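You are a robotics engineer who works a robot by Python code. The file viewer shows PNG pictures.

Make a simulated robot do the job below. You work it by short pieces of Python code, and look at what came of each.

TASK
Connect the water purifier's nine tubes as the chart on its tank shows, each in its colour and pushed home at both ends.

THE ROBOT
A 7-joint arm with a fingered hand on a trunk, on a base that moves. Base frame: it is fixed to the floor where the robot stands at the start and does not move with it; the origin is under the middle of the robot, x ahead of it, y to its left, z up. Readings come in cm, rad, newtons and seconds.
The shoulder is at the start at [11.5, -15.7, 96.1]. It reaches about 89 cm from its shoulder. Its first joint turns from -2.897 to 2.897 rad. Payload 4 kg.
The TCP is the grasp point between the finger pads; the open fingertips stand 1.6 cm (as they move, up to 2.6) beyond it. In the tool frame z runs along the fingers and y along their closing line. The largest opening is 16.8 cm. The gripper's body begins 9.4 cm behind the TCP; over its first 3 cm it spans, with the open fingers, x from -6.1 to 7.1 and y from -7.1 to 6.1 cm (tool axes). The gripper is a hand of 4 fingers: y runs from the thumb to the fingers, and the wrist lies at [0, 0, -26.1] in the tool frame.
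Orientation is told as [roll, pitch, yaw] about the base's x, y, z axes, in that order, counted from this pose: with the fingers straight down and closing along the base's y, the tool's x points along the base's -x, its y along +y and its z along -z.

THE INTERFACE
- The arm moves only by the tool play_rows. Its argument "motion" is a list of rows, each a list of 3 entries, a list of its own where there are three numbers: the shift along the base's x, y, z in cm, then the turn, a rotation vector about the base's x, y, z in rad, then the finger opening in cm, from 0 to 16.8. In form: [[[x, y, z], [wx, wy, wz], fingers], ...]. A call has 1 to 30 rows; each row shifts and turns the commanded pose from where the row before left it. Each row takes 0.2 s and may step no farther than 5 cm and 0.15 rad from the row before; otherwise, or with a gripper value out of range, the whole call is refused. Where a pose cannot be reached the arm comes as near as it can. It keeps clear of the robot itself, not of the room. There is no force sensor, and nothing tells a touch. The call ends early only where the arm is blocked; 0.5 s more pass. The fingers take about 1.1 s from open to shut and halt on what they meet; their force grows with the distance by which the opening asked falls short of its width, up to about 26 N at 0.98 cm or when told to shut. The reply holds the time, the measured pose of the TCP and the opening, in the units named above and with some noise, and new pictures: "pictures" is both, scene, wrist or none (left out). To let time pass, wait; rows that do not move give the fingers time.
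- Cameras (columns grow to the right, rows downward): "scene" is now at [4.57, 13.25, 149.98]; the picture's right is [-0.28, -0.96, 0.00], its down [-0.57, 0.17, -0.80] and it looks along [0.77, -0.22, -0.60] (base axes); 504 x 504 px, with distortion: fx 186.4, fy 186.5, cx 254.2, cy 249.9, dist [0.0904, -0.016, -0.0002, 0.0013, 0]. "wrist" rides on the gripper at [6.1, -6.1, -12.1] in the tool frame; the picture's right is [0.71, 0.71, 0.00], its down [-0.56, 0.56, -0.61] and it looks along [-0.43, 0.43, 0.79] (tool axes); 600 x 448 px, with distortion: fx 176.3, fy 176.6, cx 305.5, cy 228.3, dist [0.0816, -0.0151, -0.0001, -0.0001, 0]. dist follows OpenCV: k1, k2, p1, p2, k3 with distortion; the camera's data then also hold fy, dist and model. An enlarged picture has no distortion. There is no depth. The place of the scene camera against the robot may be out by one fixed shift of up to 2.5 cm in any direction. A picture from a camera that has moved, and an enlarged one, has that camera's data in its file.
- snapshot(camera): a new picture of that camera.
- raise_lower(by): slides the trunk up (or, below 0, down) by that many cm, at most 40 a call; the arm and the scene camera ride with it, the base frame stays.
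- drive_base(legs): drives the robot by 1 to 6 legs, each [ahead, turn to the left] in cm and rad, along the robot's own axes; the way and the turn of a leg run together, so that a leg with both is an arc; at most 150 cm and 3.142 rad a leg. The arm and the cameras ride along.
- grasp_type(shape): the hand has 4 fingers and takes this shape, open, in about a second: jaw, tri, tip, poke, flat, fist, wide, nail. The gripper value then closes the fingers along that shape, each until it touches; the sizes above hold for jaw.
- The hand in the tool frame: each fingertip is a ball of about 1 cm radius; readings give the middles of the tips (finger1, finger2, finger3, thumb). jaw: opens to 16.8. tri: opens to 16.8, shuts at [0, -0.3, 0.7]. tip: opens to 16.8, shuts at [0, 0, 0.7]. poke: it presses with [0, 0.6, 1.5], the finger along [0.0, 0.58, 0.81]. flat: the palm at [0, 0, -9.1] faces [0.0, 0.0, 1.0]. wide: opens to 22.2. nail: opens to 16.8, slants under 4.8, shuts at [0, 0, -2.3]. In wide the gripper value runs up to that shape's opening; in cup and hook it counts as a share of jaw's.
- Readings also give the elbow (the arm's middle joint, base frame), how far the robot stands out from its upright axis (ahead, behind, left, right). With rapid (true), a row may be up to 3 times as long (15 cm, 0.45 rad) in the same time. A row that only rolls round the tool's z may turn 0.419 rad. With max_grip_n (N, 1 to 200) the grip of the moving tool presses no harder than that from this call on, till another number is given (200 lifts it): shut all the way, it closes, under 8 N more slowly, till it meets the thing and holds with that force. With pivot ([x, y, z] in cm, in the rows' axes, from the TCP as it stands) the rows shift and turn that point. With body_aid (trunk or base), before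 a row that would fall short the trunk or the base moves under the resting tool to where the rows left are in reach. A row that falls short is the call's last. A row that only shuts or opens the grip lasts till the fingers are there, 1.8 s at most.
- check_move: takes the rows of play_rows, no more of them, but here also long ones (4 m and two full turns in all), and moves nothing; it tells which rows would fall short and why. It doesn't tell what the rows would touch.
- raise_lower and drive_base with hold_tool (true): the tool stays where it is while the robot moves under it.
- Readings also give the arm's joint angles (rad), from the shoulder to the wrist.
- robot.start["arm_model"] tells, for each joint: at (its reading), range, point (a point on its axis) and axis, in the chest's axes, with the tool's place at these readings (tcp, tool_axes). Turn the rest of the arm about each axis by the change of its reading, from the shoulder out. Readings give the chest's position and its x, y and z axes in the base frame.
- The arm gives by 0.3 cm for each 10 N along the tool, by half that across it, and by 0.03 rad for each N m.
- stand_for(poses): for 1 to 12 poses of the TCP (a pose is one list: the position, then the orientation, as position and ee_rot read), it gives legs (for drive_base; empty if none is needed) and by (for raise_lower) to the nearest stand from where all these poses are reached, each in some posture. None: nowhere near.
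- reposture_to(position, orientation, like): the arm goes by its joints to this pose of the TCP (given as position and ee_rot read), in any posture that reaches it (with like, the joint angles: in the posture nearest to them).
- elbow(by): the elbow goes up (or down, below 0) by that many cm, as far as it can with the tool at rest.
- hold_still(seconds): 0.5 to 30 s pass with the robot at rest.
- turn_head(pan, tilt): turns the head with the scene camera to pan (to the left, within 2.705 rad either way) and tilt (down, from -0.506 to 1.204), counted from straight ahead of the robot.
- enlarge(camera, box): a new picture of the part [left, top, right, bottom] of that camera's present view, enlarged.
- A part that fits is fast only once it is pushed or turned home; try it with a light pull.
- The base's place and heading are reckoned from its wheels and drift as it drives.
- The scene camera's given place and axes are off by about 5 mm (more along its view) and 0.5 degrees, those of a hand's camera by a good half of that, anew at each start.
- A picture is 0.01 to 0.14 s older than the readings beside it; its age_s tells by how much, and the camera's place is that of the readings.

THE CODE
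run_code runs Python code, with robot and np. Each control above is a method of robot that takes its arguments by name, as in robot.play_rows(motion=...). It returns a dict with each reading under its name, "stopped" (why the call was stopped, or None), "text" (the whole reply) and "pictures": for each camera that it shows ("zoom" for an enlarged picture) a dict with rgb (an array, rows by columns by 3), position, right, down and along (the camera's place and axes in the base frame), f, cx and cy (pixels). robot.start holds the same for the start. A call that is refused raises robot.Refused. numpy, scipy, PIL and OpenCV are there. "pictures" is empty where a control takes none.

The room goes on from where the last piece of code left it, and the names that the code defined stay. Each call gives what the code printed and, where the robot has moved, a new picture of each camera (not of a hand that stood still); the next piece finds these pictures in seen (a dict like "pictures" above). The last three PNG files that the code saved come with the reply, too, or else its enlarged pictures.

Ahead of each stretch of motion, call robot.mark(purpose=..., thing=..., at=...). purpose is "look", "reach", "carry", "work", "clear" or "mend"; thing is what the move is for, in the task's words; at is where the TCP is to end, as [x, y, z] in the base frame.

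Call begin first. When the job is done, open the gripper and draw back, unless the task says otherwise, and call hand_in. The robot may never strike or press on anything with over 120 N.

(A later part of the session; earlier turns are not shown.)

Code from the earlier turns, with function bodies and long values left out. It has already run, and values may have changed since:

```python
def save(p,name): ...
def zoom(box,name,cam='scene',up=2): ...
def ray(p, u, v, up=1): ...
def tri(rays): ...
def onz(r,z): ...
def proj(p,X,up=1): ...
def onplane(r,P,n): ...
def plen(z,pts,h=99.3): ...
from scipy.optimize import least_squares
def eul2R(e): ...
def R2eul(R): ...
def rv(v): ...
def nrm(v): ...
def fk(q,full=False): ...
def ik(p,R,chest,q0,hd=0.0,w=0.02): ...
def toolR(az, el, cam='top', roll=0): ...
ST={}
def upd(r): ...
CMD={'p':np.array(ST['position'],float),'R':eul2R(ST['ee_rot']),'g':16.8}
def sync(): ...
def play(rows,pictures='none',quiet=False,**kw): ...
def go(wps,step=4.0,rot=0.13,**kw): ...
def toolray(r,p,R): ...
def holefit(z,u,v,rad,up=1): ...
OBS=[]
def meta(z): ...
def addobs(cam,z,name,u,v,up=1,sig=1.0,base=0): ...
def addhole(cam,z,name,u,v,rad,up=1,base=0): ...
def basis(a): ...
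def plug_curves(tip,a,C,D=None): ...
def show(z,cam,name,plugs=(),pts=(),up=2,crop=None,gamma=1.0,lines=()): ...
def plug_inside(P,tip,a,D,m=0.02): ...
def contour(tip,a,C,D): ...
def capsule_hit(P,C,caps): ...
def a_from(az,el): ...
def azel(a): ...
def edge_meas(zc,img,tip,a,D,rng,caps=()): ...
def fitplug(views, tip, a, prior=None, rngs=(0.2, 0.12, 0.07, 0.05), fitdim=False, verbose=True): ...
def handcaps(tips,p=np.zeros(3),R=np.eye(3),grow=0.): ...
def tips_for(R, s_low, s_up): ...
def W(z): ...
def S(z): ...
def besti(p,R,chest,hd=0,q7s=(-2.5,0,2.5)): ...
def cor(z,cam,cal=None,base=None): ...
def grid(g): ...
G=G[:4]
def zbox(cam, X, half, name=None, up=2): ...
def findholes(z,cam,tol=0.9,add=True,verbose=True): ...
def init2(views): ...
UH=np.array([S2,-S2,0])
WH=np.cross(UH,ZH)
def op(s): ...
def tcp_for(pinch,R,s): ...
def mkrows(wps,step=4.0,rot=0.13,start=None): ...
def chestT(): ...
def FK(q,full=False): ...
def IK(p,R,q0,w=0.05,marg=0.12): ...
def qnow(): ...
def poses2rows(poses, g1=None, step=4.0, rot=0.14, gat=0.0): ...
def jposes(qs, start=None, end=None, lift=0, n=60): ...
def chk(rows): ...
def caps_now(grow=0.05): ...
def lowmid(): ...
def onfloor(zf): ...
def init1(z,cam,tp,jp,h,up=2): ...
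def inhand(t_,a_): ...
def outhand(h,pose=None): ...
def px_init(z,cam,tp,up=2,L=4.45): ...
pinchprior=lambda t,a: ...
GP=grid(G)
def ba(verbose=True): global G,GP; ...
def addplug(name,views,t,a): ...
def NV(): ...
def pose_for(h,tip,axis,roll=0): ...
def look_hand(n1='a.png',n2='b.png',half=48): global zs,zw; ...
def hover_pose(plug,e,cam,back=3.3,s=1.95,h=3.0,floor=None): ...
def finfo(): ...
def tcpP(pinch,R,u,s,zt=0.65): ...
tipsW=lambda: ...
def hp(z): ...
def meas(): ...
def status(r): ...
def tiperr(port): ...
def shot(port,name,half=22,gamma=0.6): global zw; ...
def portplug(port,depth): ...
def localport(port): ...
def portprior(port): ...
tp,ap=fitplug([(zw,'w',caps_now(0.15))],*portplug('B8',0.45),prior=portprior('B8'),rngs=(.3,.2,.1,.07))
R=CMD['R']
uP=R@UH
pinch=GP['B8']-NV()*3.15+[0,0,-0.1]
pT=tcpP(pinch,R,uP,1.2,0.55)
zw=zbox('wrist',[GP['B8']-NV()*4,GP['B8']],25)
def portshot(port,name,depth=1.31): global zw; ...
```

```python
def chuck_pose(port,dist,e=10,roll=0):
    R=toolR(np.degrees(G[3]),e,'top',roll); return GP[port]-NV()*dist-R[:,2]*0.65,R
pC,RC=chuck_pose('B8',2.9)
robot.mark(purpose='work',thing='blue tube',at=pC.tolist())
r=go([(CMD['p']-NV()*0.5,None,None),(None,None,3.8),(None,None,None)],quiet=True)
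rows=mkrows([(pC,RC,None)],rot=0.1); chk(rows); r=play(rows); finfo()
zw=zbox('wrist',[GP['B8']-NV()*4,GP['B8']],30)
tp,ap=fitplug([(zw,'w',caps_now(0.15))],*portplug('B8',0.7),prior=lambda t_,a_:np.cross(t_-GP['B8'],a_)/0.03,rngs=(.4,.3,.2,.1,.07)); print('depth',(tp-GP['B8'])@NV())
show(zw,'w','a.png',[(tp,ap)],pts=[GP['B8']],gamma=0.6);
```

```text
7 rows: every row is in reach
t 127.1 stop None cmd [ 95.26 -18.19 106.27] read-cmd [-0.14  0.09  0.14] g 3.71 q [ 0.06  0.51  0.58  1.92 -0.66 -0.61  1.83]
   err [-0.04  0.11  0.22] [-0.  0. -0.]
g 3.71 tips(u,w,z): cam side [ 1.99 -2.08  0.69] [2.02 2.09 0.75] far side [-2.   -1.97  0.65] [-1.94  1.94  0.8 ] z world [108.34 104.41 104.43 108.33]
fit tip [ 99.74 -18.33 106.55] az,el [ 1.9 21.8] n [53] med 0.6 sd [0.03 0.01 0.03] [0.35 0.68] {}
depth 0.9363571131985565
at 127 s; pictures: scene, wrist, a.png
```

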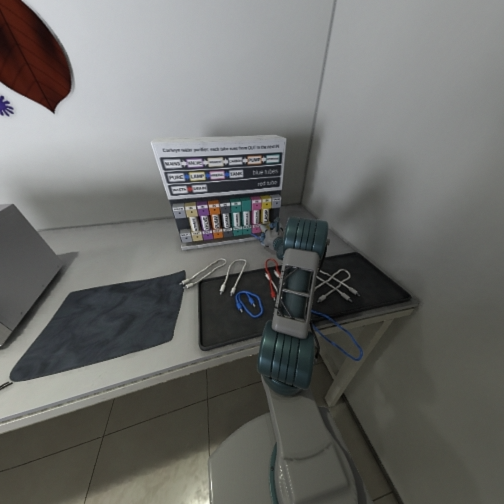

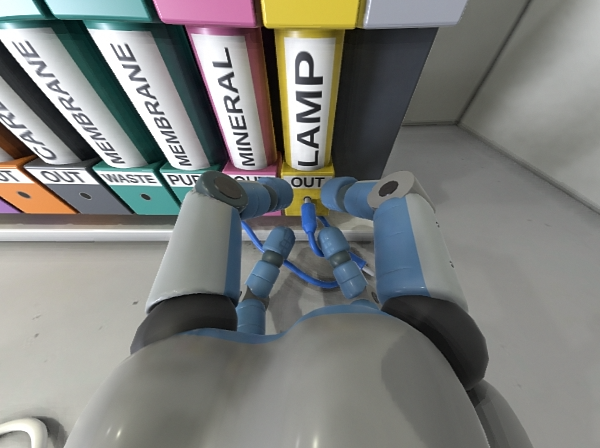

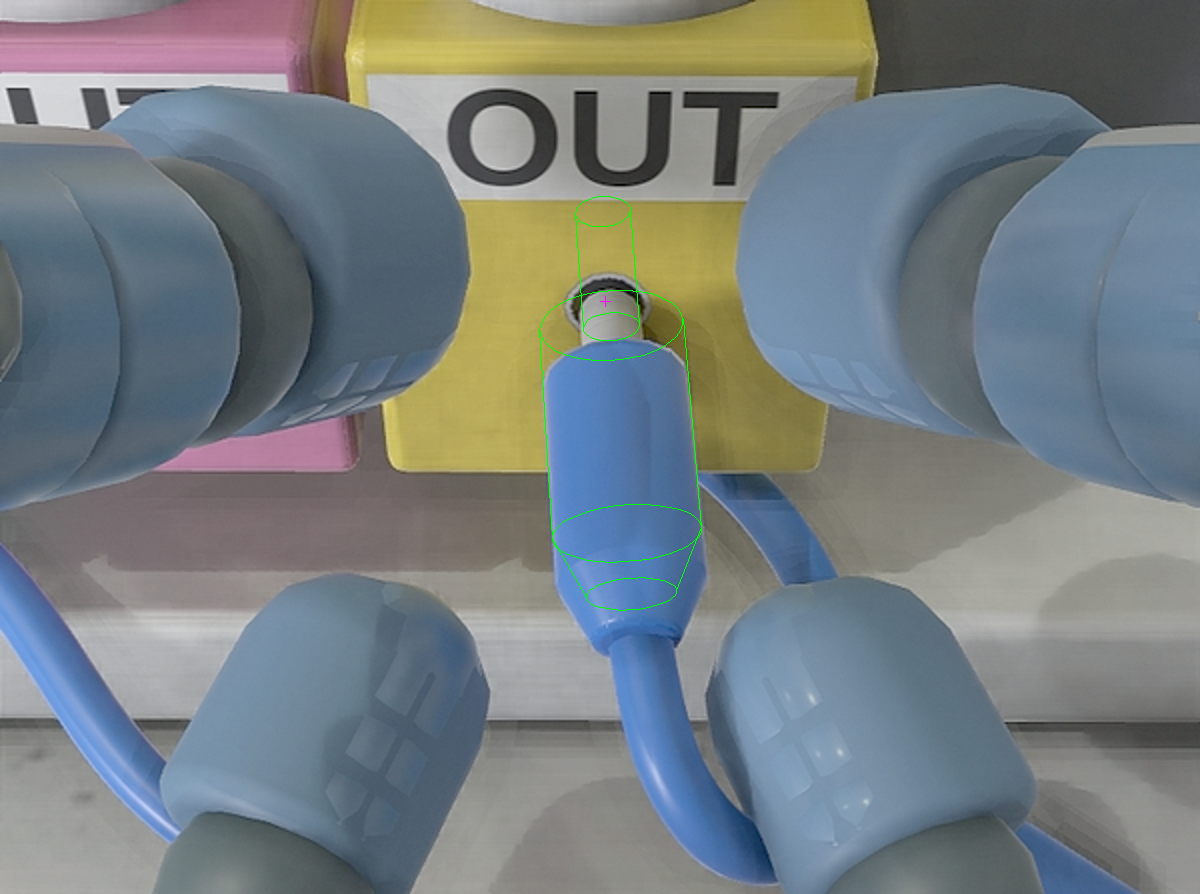

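```python
pC,RC=chuck_pose('B8',2.7,e=5)
robot.mark(purpose='work',thing='blue tube',at=pC.tolist())
r=go([(pC+[0,-0.1,-0.85],RC,None,0.5),(None,None,2.6),(None,None,1.6),(None,None,None),(pC+[0,0,-0.1],None,None,0.3)]); finfo()
portshot('B8','a.png',0.45)
r=play([[[0,0,0],[0,0,0],0.0]]); finfo(); portshot('B8','b.png',0.45)
```

```text
t 130.2 stop None cmd [ 95.46 -18.2  106.11] read-cmd [-0.22  0.05 -0.11] g 1.78 q [ 0.1   0.49  0.66  1.92 -0.79 -0.73  1.71]
   err [-0.15  0.15 -0.07] [0.   0.01 0.01]
g 1.78 tips(u,w,z): cam side [ 0.78 -0.76  0.26] [0.81 0.88 0.38] far side [-1.1  -1.14  0.52] [-1.28  1.31  0.49] z world [106.8  104.9  104.72 106.81]
t 130.8 stop None cmd [ 95.46 -18.2  106.11] read-cmd [-0.19  0.07 -0.12] g 1.68 q [ 0.1   0.49  0.66  1.92 -0.79 -0.73  1.71]
   err [-0.13  0.17 -0.08] [-0.    0.01  0.01]
g 1.68 tips(u,w,z): cam side [ 0.65 -0.64  0.32] [0.79 0.76 0.33] far side [-1.05 -1.1   0.48] [-1.06  1.07  0.5 ] z world [106.65 104.94 104.93 106.79]
at 131 s; pictures: scene, wrist, a.png, b.png
```

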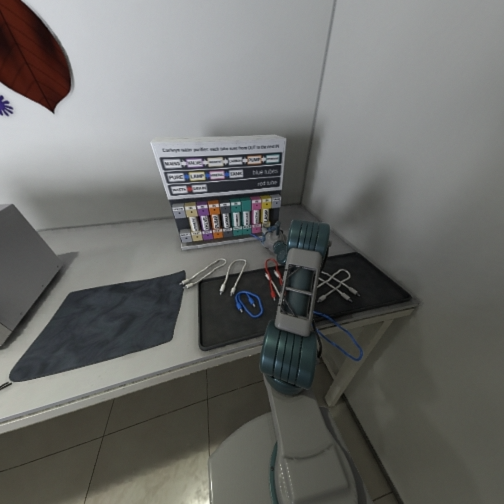

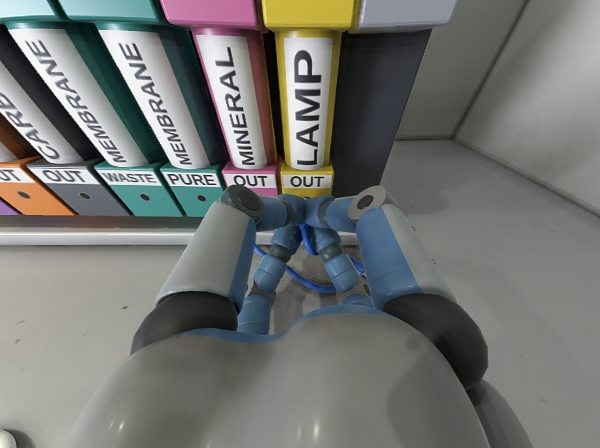

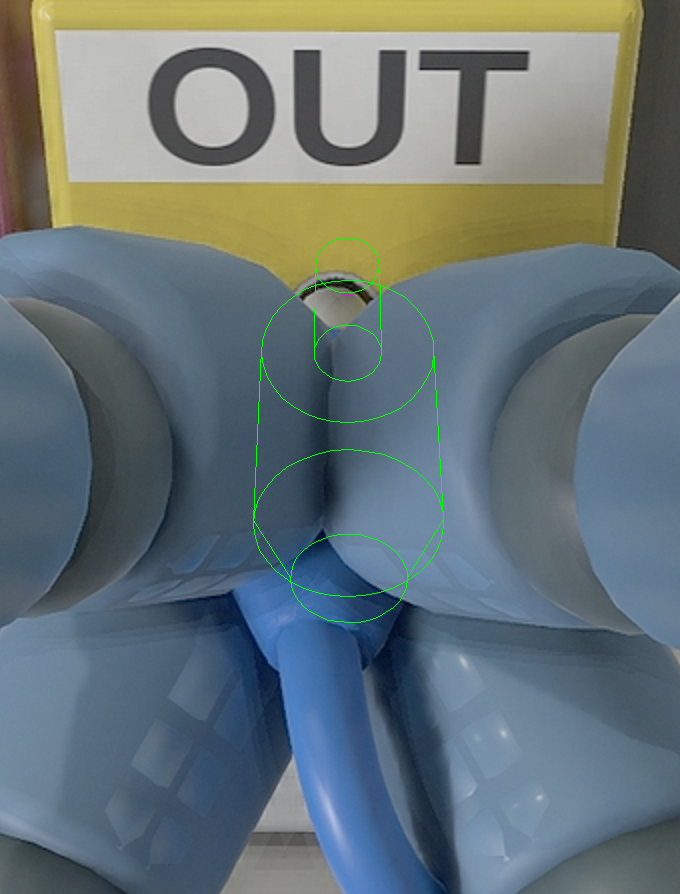

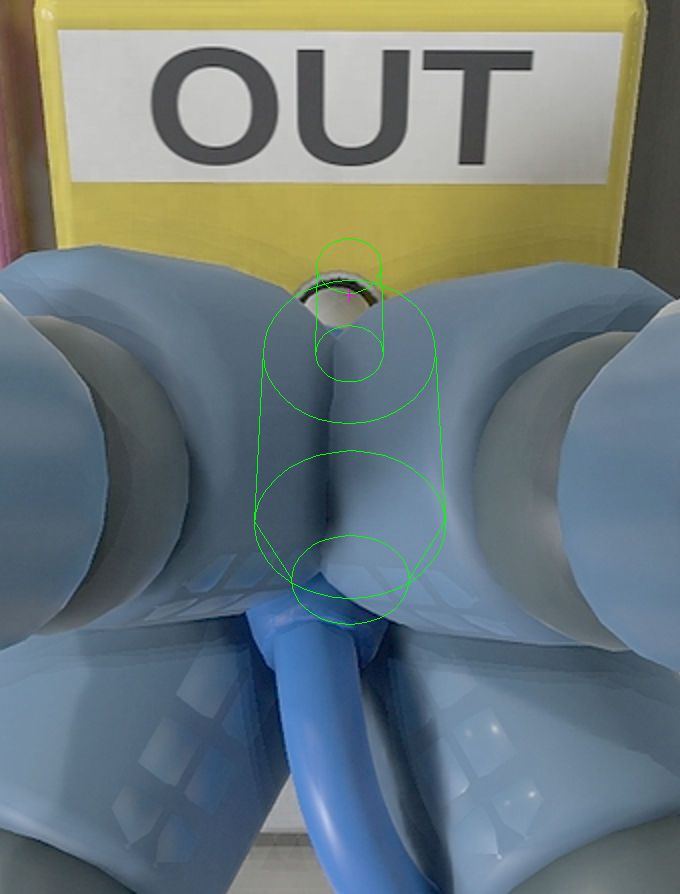

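```python
r=go([(CMD['p']+[0,-0.22,0.55],None,None,0.3)]); finfo(); portshot('B8','a.png',0.45)
r=go([(CMD['p']+NV()*0.7,None,None,0.35)]); finfo(); portshot('B8','b.png',1.31)
```

```text
t 131.8 stop None cmd [ 95.46 -18.42 106.66] read-cmd [-0.08  0.19 -0.18] g 1.68 q [ 0.1   0.49  0.65  1.92 -0.78 -0.71  1.72]
   err [-0.17  0.21 -0.23] [-0.    0.01  0.01]
g 1.68 tips(u,w,z): cam side [ 0.65 -0.64  0.32] [0.79 0.76 0.33] far side [-1.05 -1.1   0.48] [-1.06  1.07  0.5 ] z world [107.05 105.35 105.33 107.19]
t 132.6 stop None cmd [ 96.16 -18.44 106.66] read-cmd [-0.37  0.17 -0.03] g 1.72 q [ 0.09  0.49  0.65  1.9  -0.76 -0.71  1.74]
   err [-0.46  0.25 -0.06] [0.   0.01 0.01]
g 1.72 tips(u,w,z): cam side [ 0.66 -0.66  0.19] [0.78 0.63 0.31] far side [-1.05 -1.1   0.48] [-1.06  1.07  0.5 ] z world [107.24 105.51 105.5  107.35]
at 133 s; pictures: scene, wrist, a.png, b.png
```

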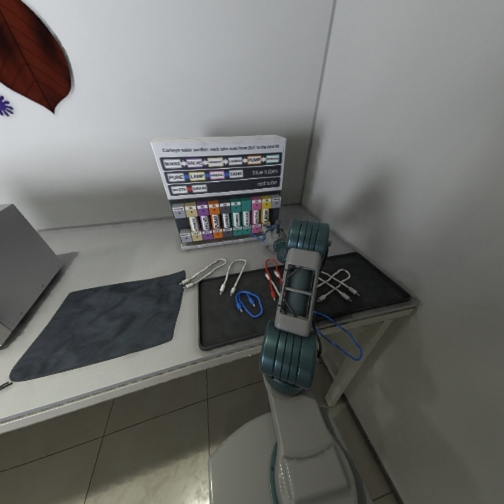

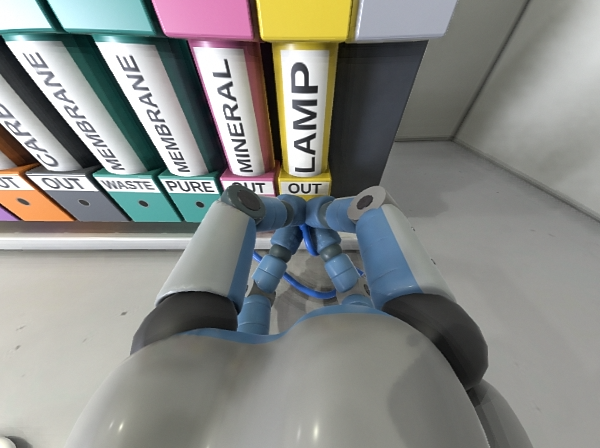

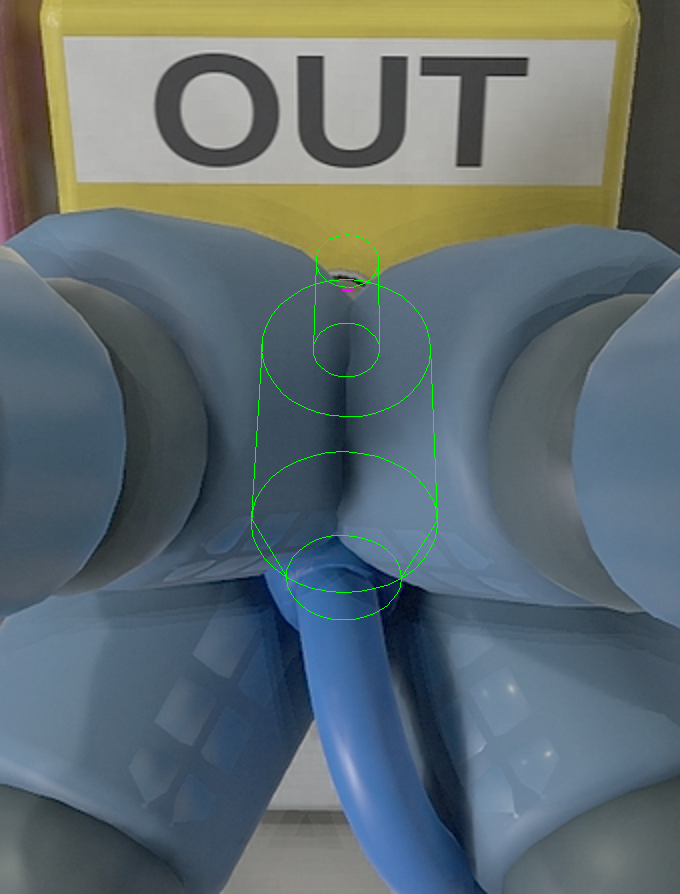

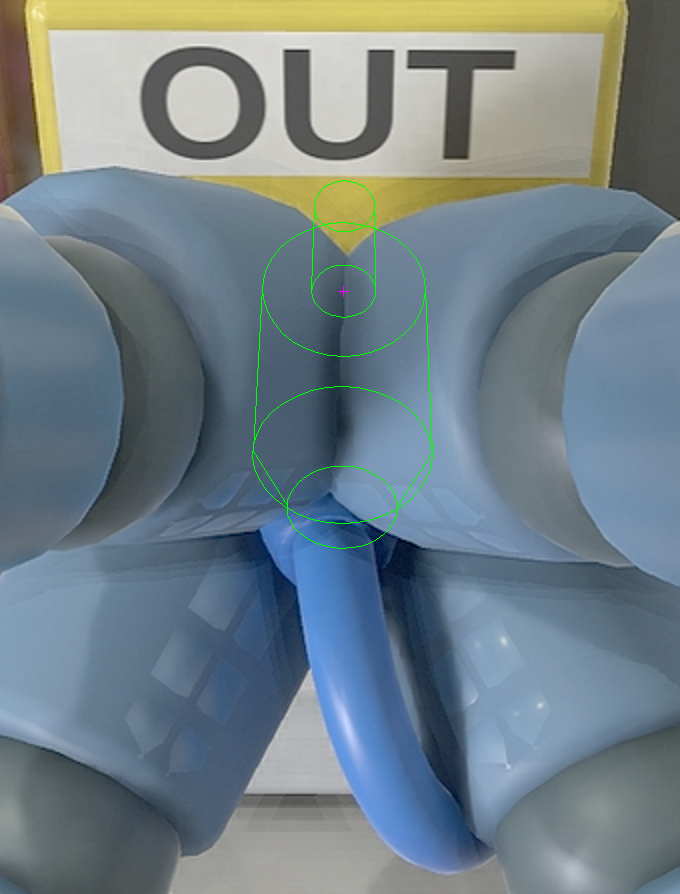

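```python
r=go([(CMD['p']+NV()*0.6,None,None,0.3)]); finfo(); portshot('B8','a.png',1.31)
r=go([(CMD['p']+NV()*0.6,None,None,0.3)]); finfo(); portshot('B8','b.png',1.31)
```

```text
t 133.3 stop None cmd [ 96.76 -18.47 106.66] read-cmd [-0.44 -0.06 -0.21] g 1.73 q [ 0.09  0.48  0.67  1.87 -0.74 -0.7   1.76]
   err [-0.46  0.09 -0.18] [0.   0.01 0.01]
g 1.73 tips(u,w,z): cam side [ 0.66 -0.66  0.19] [0.78 0.63 0.31] far side [-1.05 -1.1   0.48] [-1.06  1.07  0.5 ] z world [107.13 105.39 105.38 107.23]
t 134.7 stop None cmd [ 97.36 -18.49 106.66] read-cmd [-1.04 -0.   -0.12] g 1.77 q [ 0.09  0.48  0.67  1.86 -0.73 -0.7   1.77]
   err [-1.04  0.14 -0.13] [0.   0.01 0.01]
g 1.77 tips(u,w,z): cam side [ 0.66 -0.66  0.19] [0.78 0.63 0.31] far side [-1.05 -1.1   0.48] [-1.2   1.2   0.48] z world [107.17 105.44 105.29 107.28]
at 135 s; pictures: scene, wrist, a.png, b.png
```

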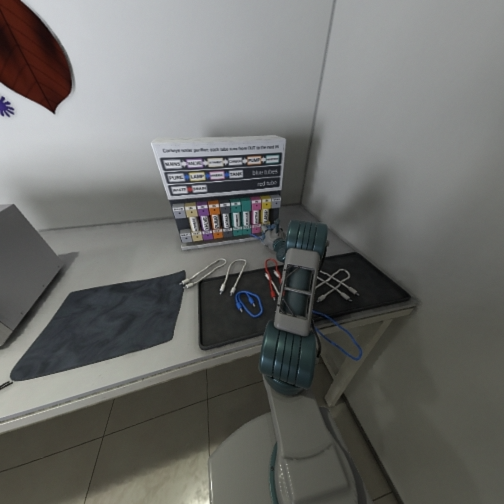

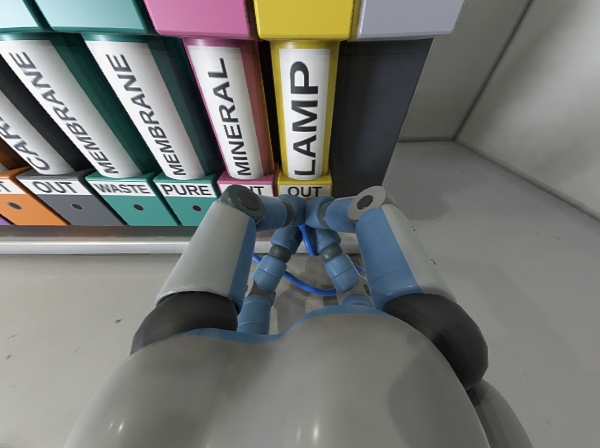

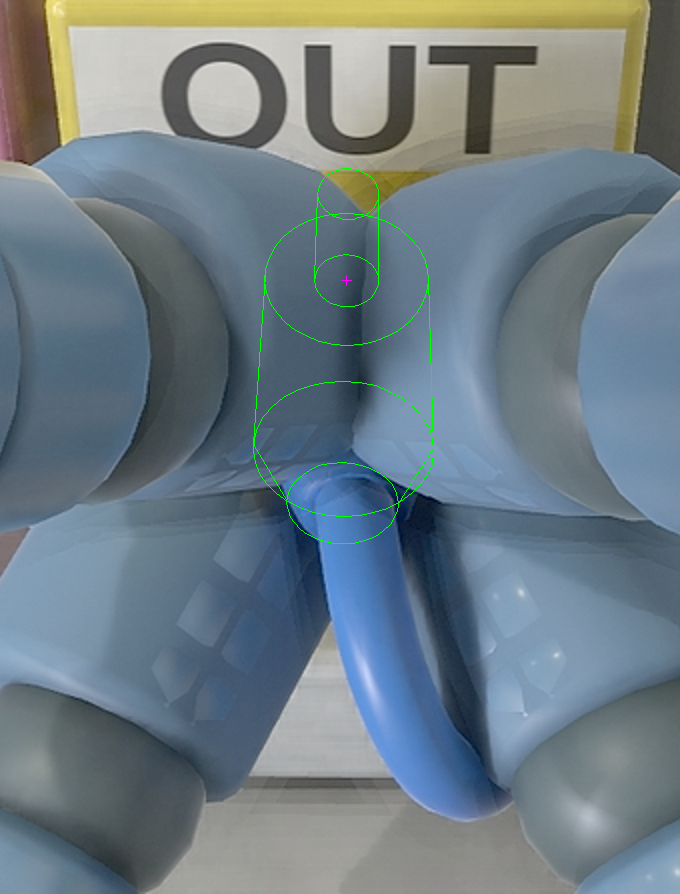

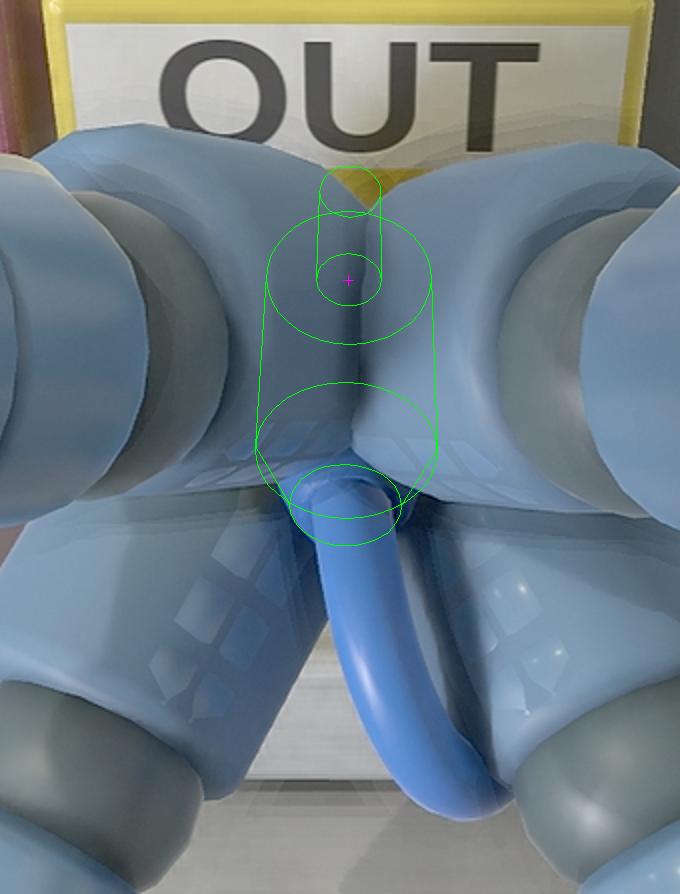

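```python
r=go([(CMD['p']-NV()*1.25,None,None,0.6)]); finfo()
robot.mark(purpose='clear',thing='blue tube',at=(CMD['p']-NV()*3).tolist())
r=go([(CMD['p']+NV()*0.15,None,3.8),(None,None,None),(CMD['p']-NV()*2.5+[0,0,0.8],None,None,1.2)]); finfo()
zw=zbox('wrist',[GP['B8']-NV()*4,GP['B8']],30)
tp,ap=fitplug([(zw,'w',caps_now(0.15))],*portplug('B8',1.3),prior=lambda t_,a_:np.cross(t_-GP['B8'],a_)/0.03,rngs=(.2,.1,.07)); print('depth',(tp-GP['B8'])@NV())
show(zw,'w','a.png',[],pts=[GP['B8']],gamma=0.6);
zs=zbox('scene',[GP['B8']-[8,0,3]],42,'b.png')
```

```text
t 135.8 stop None cmd [ 96.11 -18.44 106.66] read-cmd [-0.05  0.02 -0.2 ] g 1.7 q [ 0.09  0.49  0.66  1.89 -0.76 -0.71  1.75]
   err [-0.05  0.11 -0.17] [-0.    0.01  0.  ]
g 1.7 tips(u,w,z): cam side [ 0.49 -0.55  0.17] [0.78 0.63 0.31] far side [-0.95 -1.01  0.5 ] [-1.01  1.14  0.47] z world [106.97 105.5  105.44 107.24]
t 137.4 stop None cmd [ 93.61 -18.35 107.46] read-cmd [-0.07 -0.04 -0.02] g 3.78 q [ 0.11  0.51  0.59  2.   -0.83 -0.73  1.67]
   err [-0.2   0.15  0.07] [-0. -0.  0.]
g 3.78 tips(u,w,z): cam side [ 1.95 -1.98  0.58] [1.97 1.97 0.73] far side [-2.21 -2.09  0.7 ] [-2.02  1.99  0.71] z world [109.43 105.28 105.46 109.43]
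fit tip [100.02 -18.21 106.08] az,el [-1.4  0.7] n [55] med 0.36 sd [0.06 0.01 0.03] [0.2  0.71] {}
depth 1.2081022133283654
at 137 s; pictures: scene, wrist, a.png, b.png
```

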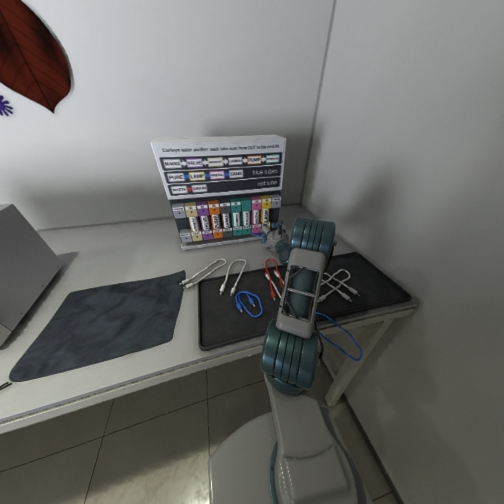

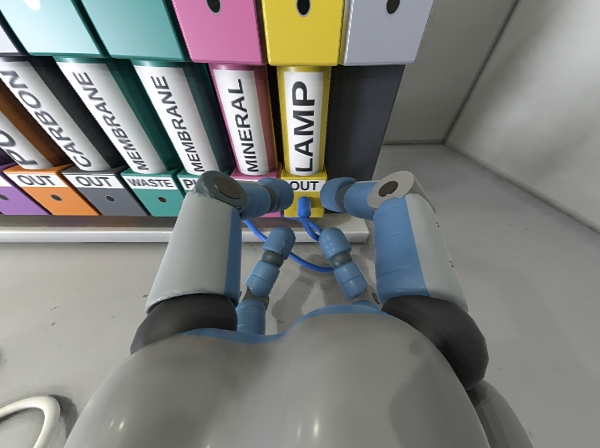

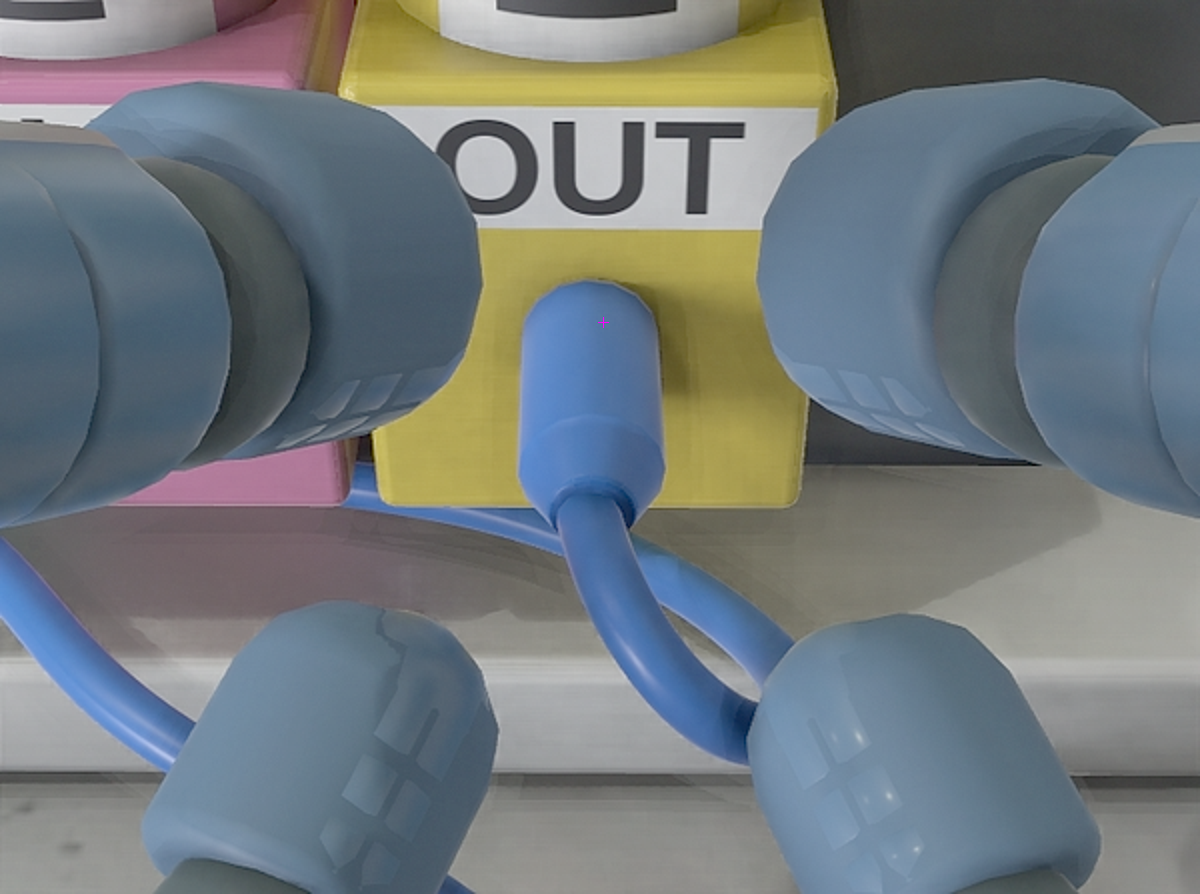

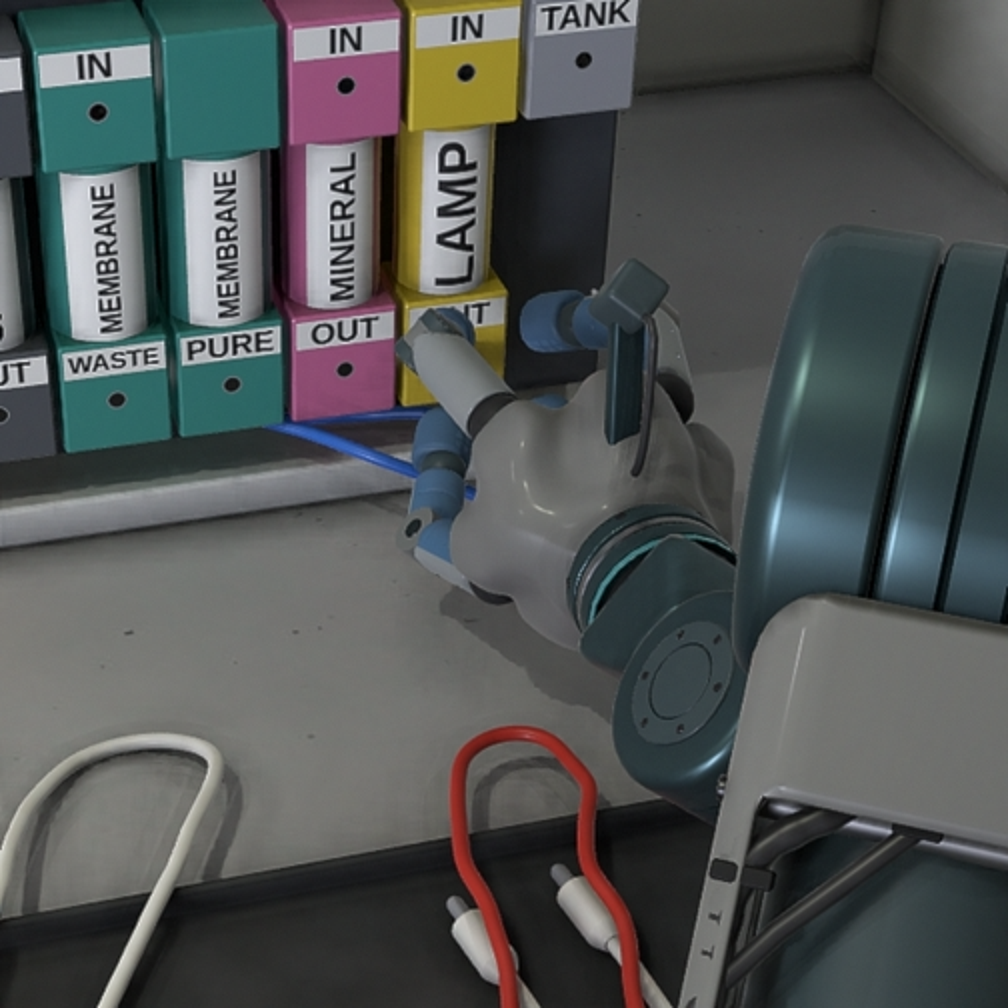

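```python
POFF={}; USED=set(['B8'])
_cor0=cor
def cor(z,cam,cal=None,base=None):
    o=_cor0(z,cam,cal,base)
    if cal is None:
        k=tuple(np.round(z['position'],3))
        if k in POFF: o['position']=o['position']+POFF[k]
    return o
def regcam(near,verbose=True,add=False,maxn=7):
    # translation of the wrist camera for the present pose, from the free holes in view
    s=robot.snapshot(camera='wrist')['pictures']['wrist']; key=tuple(np.round(s['position'],3)); POFF.pop(key,None)
    sc=cor(s,'w'); p,R=hp(s); caps=handcaps(ST['fingertips'],p,R,0.3); C=sc['position']; cand=[]
    for n,X in GP.items():
        if n in USED or (X-C)@sc['along']<2.5: continue
        uv=proj(sc,X); d=nrm(X-C)
        if 12<uv[0]<588 and 12<uv[1]<315 and d@NV()>0.22 and d@sc['along']>0.45 and not capsule_hit(X[None],C,caps)[0]: cand.append((np.linalg.norm(X-GP[near]),n))
    obs=[]
    for _,n in sorted(cand)[:maxn]:
        rad=1.5*176/np.linalg.norm(GP[n]-C)/max(.3,nrm(GP[n]-C)@sc['along'])**1.5
        z=zbox('wrist',[GP[n]],max(rad,25)); k=len(OBS); h=findholes(z,'w',add=True,verbose=False)
        new=OBS[k:]; del OBS[k:]
        for o in new:
            if o['name']==n:
                obs.append(o)
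                if add: OBS.append(o)
    if not obs: print('reg: no holes'); return None
    Z=[cor(o['z'],'w') for o in obs]
    def f(d):
        res=[]
        for o,zc in zip(obs,Z):
            X=GP[o['name']]; res+=list((proj(zc,X-d)-o['uv'])*((X-C)@zc['along'])/zc['f']/(0.012+0.0015*np.linalg.norm(X-GP[near])))
        return np.r_[res,d/0.1]
    s_=least_squares(f,np.zeros(3),loss='soft_l1'); POFF[key]=s_.x; sd=np.sqrt(np.diag(np.linalg.inv(s_.jac.T@s_.jac)))
    if verbose: print('reg',[o['name'] for o in obs],s_.x,'sd',sd,'rms',np.sqrt((s_.fun**2).mean()).round(2))
    return s_.x
def meas():
    s=robot.snapshot(camera='wrist')['pictures']['wrist']; p,R=hp(s); return p+POFF.get(tuple(np.round(s['position'],3)),0),R
regcam('B8',add=True)
def seatfit(port,name=None,d0=1.25,crop=[130,0,470,447]):
    global zw
    zw=zbox('wrist',[GP[port]-NV()*4,GP[port]],28)
    tp,ap=fitplug([(zw,'w',caps_now(0.15))],*portplug(port,d0),prior=lambda t_,a_:np.r_[np.cross(t_-GP[port],a_)/0.01,(a_-NV())/0.01],rngs=(.2,.1,.07),verbose=False)
    d=(tp-GP[port])@NV(); print(port,'depth',round(d,2),'gap',round(1.31-d,2))
    if name: show(zw,'w',name,[(tp,ap)],pts=[GP[port]],gamma=0.6,crop=crop)
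    return d
seatfit('B8','a.png');
```

```text
reg ['B5', 'B4', 'B3'] [ 0.26 -0.13 -0.01] sd [0.08 0.09 0.05] rms 0.97
B8 depth 1.4 gap -0.09
at 137 s; pictures: a.png
```

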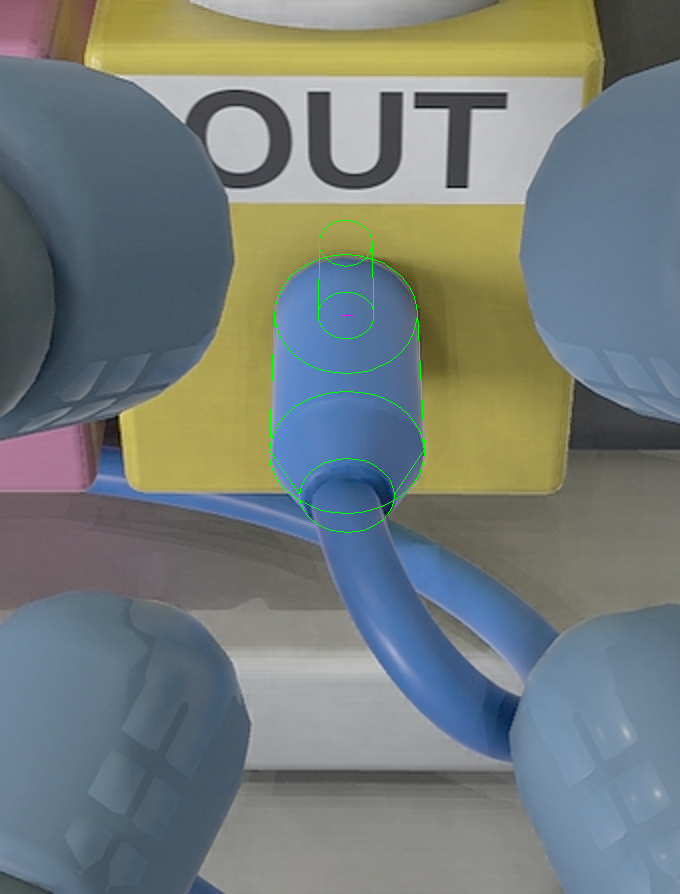

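```python
def freeair(w=0.75):
    # in free air the commanded pose is a better guess than the noisy reading
    s=robot.snapshot(camera='wrist')['pictures']['wrist']; p,R=hp(s); POFF[tuple(np.round(s['position'],3))]=(CMD['p']-p)*w
R=toolR(0,52,'top'); pt=np.array([87,-22,108.])
robot.mark(purpose='reach',thing='blue tube',at=pt.tolist())
r=go([(CMD['p']+[-3,0,1.5],None,None,2.5),(pt,R,None,2.5)],rot=0.13); freeair()
zw=zbox('wrist',[[97,-14,101],[88,-27,100]],25,'a.png'); zs=zbox('scene',[[93,-20,101]],42,'b.png')
```

```text
t 139.7 stop None cmd [ 87. -22. 108.] read-cmd [-0.15 -0.03  0.02] g 3.77 q [ 0.16  0.43  0.33  1.58 -0.44  0.61  2.13]
   err [-0.13 -0.01  0.11] [ 0. -0.  0.]
at 140 s; pictures: scene, wrist, a.png, b.png
```

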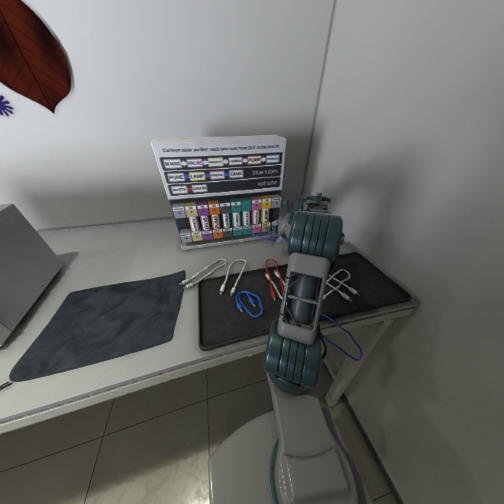

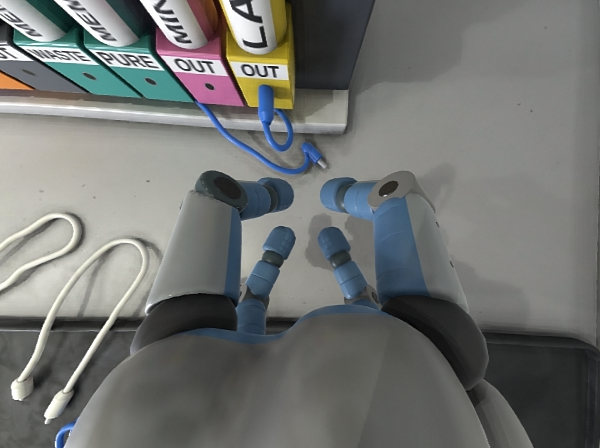

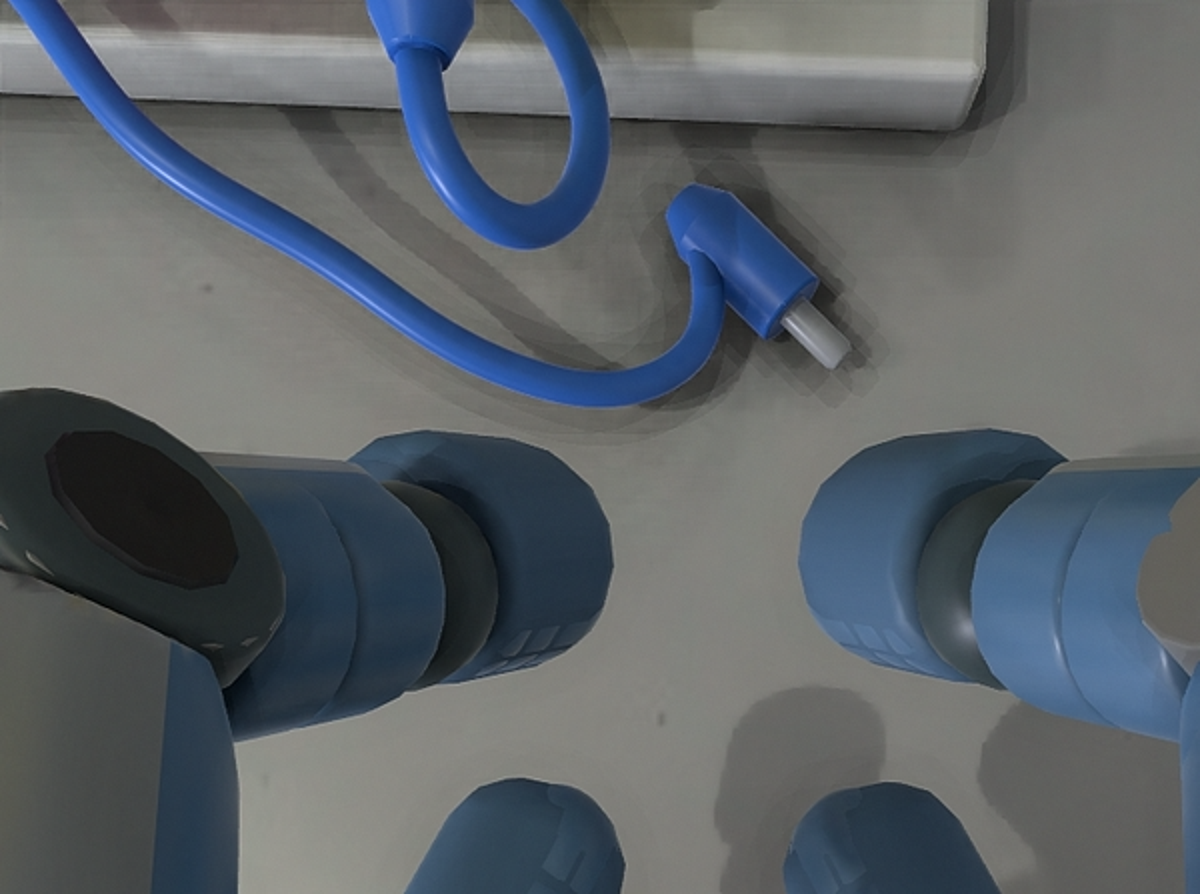

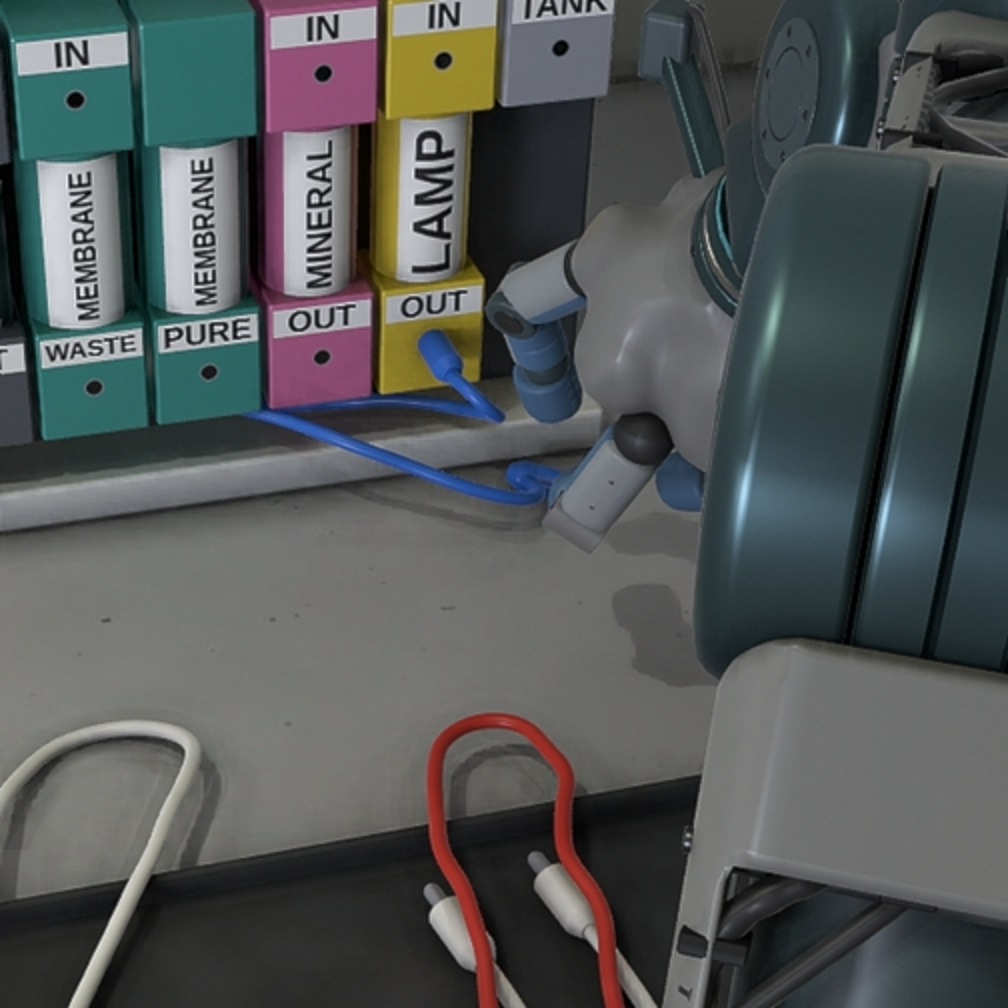

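```python
TABLE=99.2
t,a=fitplug([(zw,'w',caps_now(0.15))],*init1(zw,'w',(842,357),(683,197),99.95),prior=lambda t_,a_:[a_[2]/0.1,((t_-a_*1.5)[2]-99.92)/0.1],rngs=(.3,.2,.1,.07))
show(zw,'w','a.png',[(t,a)],crop=[200,50,500,260],up=3);
azr=np.degrees(azel(-a)[0]); Rp=toolR(azr,65,'top'); uP=Rp@UH; pinch=t-a*0.55; pinch[2]=TABLE+0.97
pg=tcpP(pinch,Rp,uP,1.45); print(azr,pg,IK(pg,Rp,qnow()))
Re=toolR(azr+110,88,'top'); pe=np.array([82.5,-27,101.9]); print(IK(pe,Re,[0.5,0,0.6,0.8,0,1.5,-0.5]))
rows=mkrows([(pg+[0,0,2.5],Rp,op(1.6)),(pg,None,None),(pg+[-5,-2,0.5],toolR(azr+10,68,'top'),None),(pe,Re,None)]); chk(rows);
```

```text
fit tip [ 94.34 -24.58  99.97] az,el [-134.8    1.6] n [91] med 0.53 sd [0.03 0.01 0.08] [0.31 0.72] {}
45.21192302662318 [ 95.46 -23.45 101.37] (array([ 0.49,  0.  ,  1.06,  0.54, -0.86,  1.05,  1.96]), 4.48)
(array([ 0.42, -0.02,  1.03,  0.43,  0.01,  1.72, -0.76]), 0.0)
24 rows: would fall short: row 4, 5, 6, 7, 12, 13, 14, 15, 16, 17, 18, 19, 20, 21, 22, 23, 24 (row 4: the arm can't take that pose from this posture; short by 0.4 cm and 0.035 rad; another posture of the arm reaches the last pose; with bod
at 140 s; pictures: scene, wrist, a.png
```

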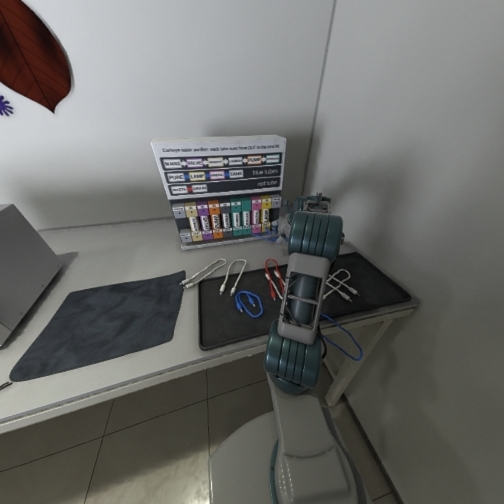

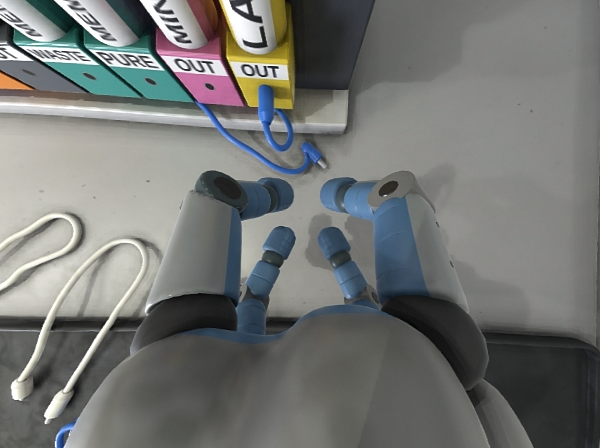

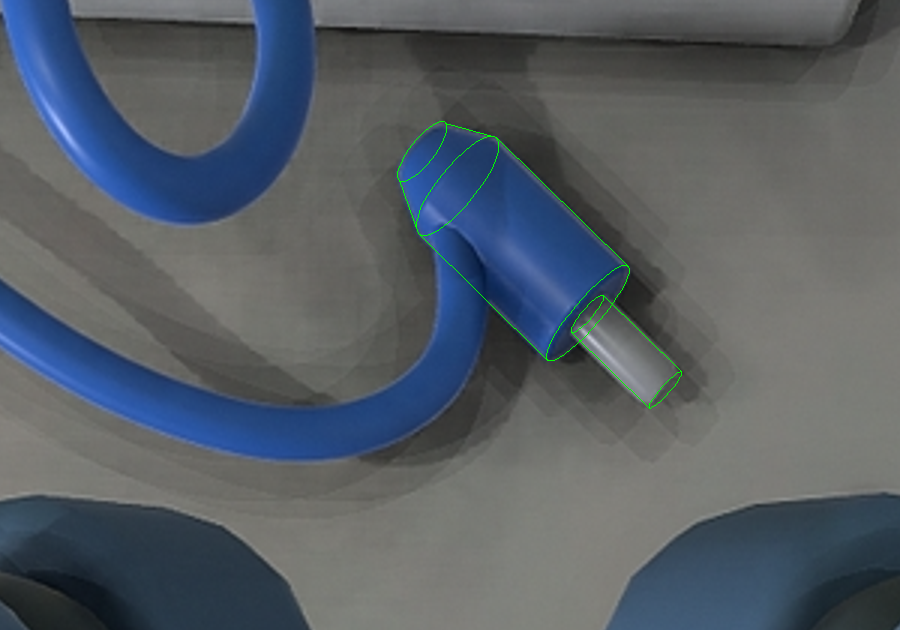

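```python
for az_,e_ in ((42,36),(38,38),(35,40)):
    Rp=toolR(az_,e_,'top'); uP=Rp@UH; pinch=t-a*0.5; pinch[2]=TABLE+0.97; pg=tcpP(pinch,Rp,uP,1.45); print(az_,e_,pg,IK(pg,Rp,qnow()))
    rows=mkrows([(pg+[-1,-1,2.5],Rp,op(1.6)),(pg,None,None),(pg+[-12,-2,0.3],None,None)]); chk(rows)
```

```text
42 36 [ 94.94 -24.   101.73] (array([ 0.66,  0.01,  1.24,  0.45, -1.21,  0.57,  2.15]), 2.17)
12 rows: would fall short: row 6, 7 (row 6: the arm can't take that pose from this posture; short by 0.7 cm and 0.052 rad; another posture of the arm reaches the last pose; with body_aid the robot looks for a place from which the rows are 
38 38 [ 94.99 -23.99 101.71] (array([ 0.64,  0.01,  1.22,  0.46, -1.17,  0.61,  2.19]), 1.35)
11 rows: would fall short: row 6 (row 6: the arm can't take that pose from this posture; short by 1.4 cm and 0.122 rad; another posture of the arm reaches the last pose; with body_aid the robot looks for a place from which the rows are in 
35 40 [ 95.05 -23.97 101.7 ] (array([ 0.63,  0.01,  1.2 ,  0.47, -1.14,  0.65,  2.22]), 0.84)
10 rows: would fall short: row 5 (row 5: the arm can't take that pose from this posture; short by 1.2 cm and 0.087 rad; another posture of the arm reaches the last pose; with body_aid the robot looks for a place from which the rows are in
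at 140 s; pictures: scene, wrist
```

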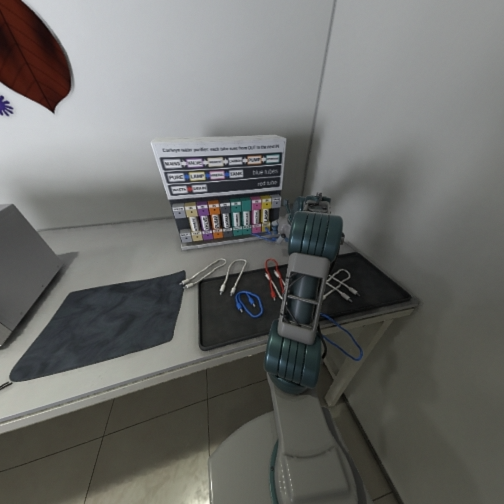

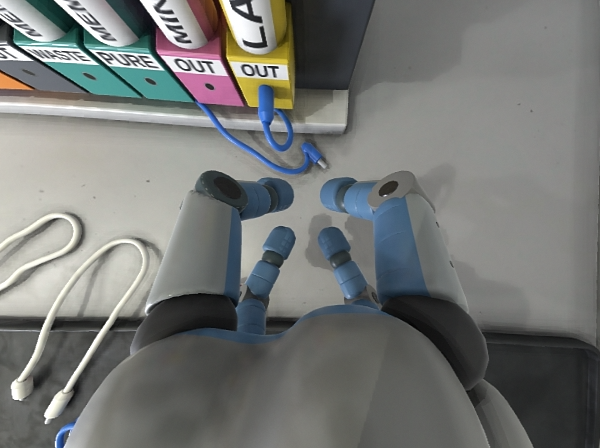

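```python
print([onz(ray(W(zw),u,v,2),99.7)[:2] for u,v in [(707,270),(703,320),(680,365),(640,385),(590,390),(500,365)]])
for az_,e_ in ((30,36),(27,38),(24,40)):
    Rp=toolR(az_,e_,'top'); uP=Rp@UH; pinch=t-a*0.5; pinch[2]=TABLE+0.97; pg=tcpP(pinch,Rp,uP,1.45); print(az_,e_,pg,IK(pg,Rp,qnow()),pinch+1.45*Rp@WH,pinch-1.45*Rp@WH)
    rows=mkrows([(pg+[-1,-1,2.5],Rp,op(1.6)),(pg,None,None,1),(pg+[-12,-2,0.3],None,None)],rot=0.1); chk(rows)
```

```text
[array([ 96.06, -22.13]), array([ 95.15, -22.06]), array([ 94.33, -21.64]), array([ 93.97, -20.92]), array([ 93.88, -20.01]), array([ 94.32, -18.38])]
30 36 [ 94.98 -24.06 101.73] (array([ 0.51,  0.17,  1.04,  0.82, -1.04,  0.5 ,  2.04]), 0.0) [ 93.97 -22.97 100.17] [ 95.42 -25.48 100.17]
13 rows: every row is in reach
27 38 [ 95.03 -24.05 101.71] (array([ 0.46,  0.22,  0.97,  0.94, -0.96,  0.5 ,  2.01]), 0.0) [ 94.04 -22.93 100.17] [ 95.35 -25.51 100.17]
13 rows: every row is in reach
24 40 [ 95.09 -24.05 101.7 ] (array([ 0.41,  0.25,  0.91,  1.01, -0.88,  0.5 ,  2.  ]), 0.0) [ 94.11 -22.9  100.17] [ 95.28 -25.55 100.17]
12 rows: every row is in reach
at 140 s; pictures: scene, wrist
```

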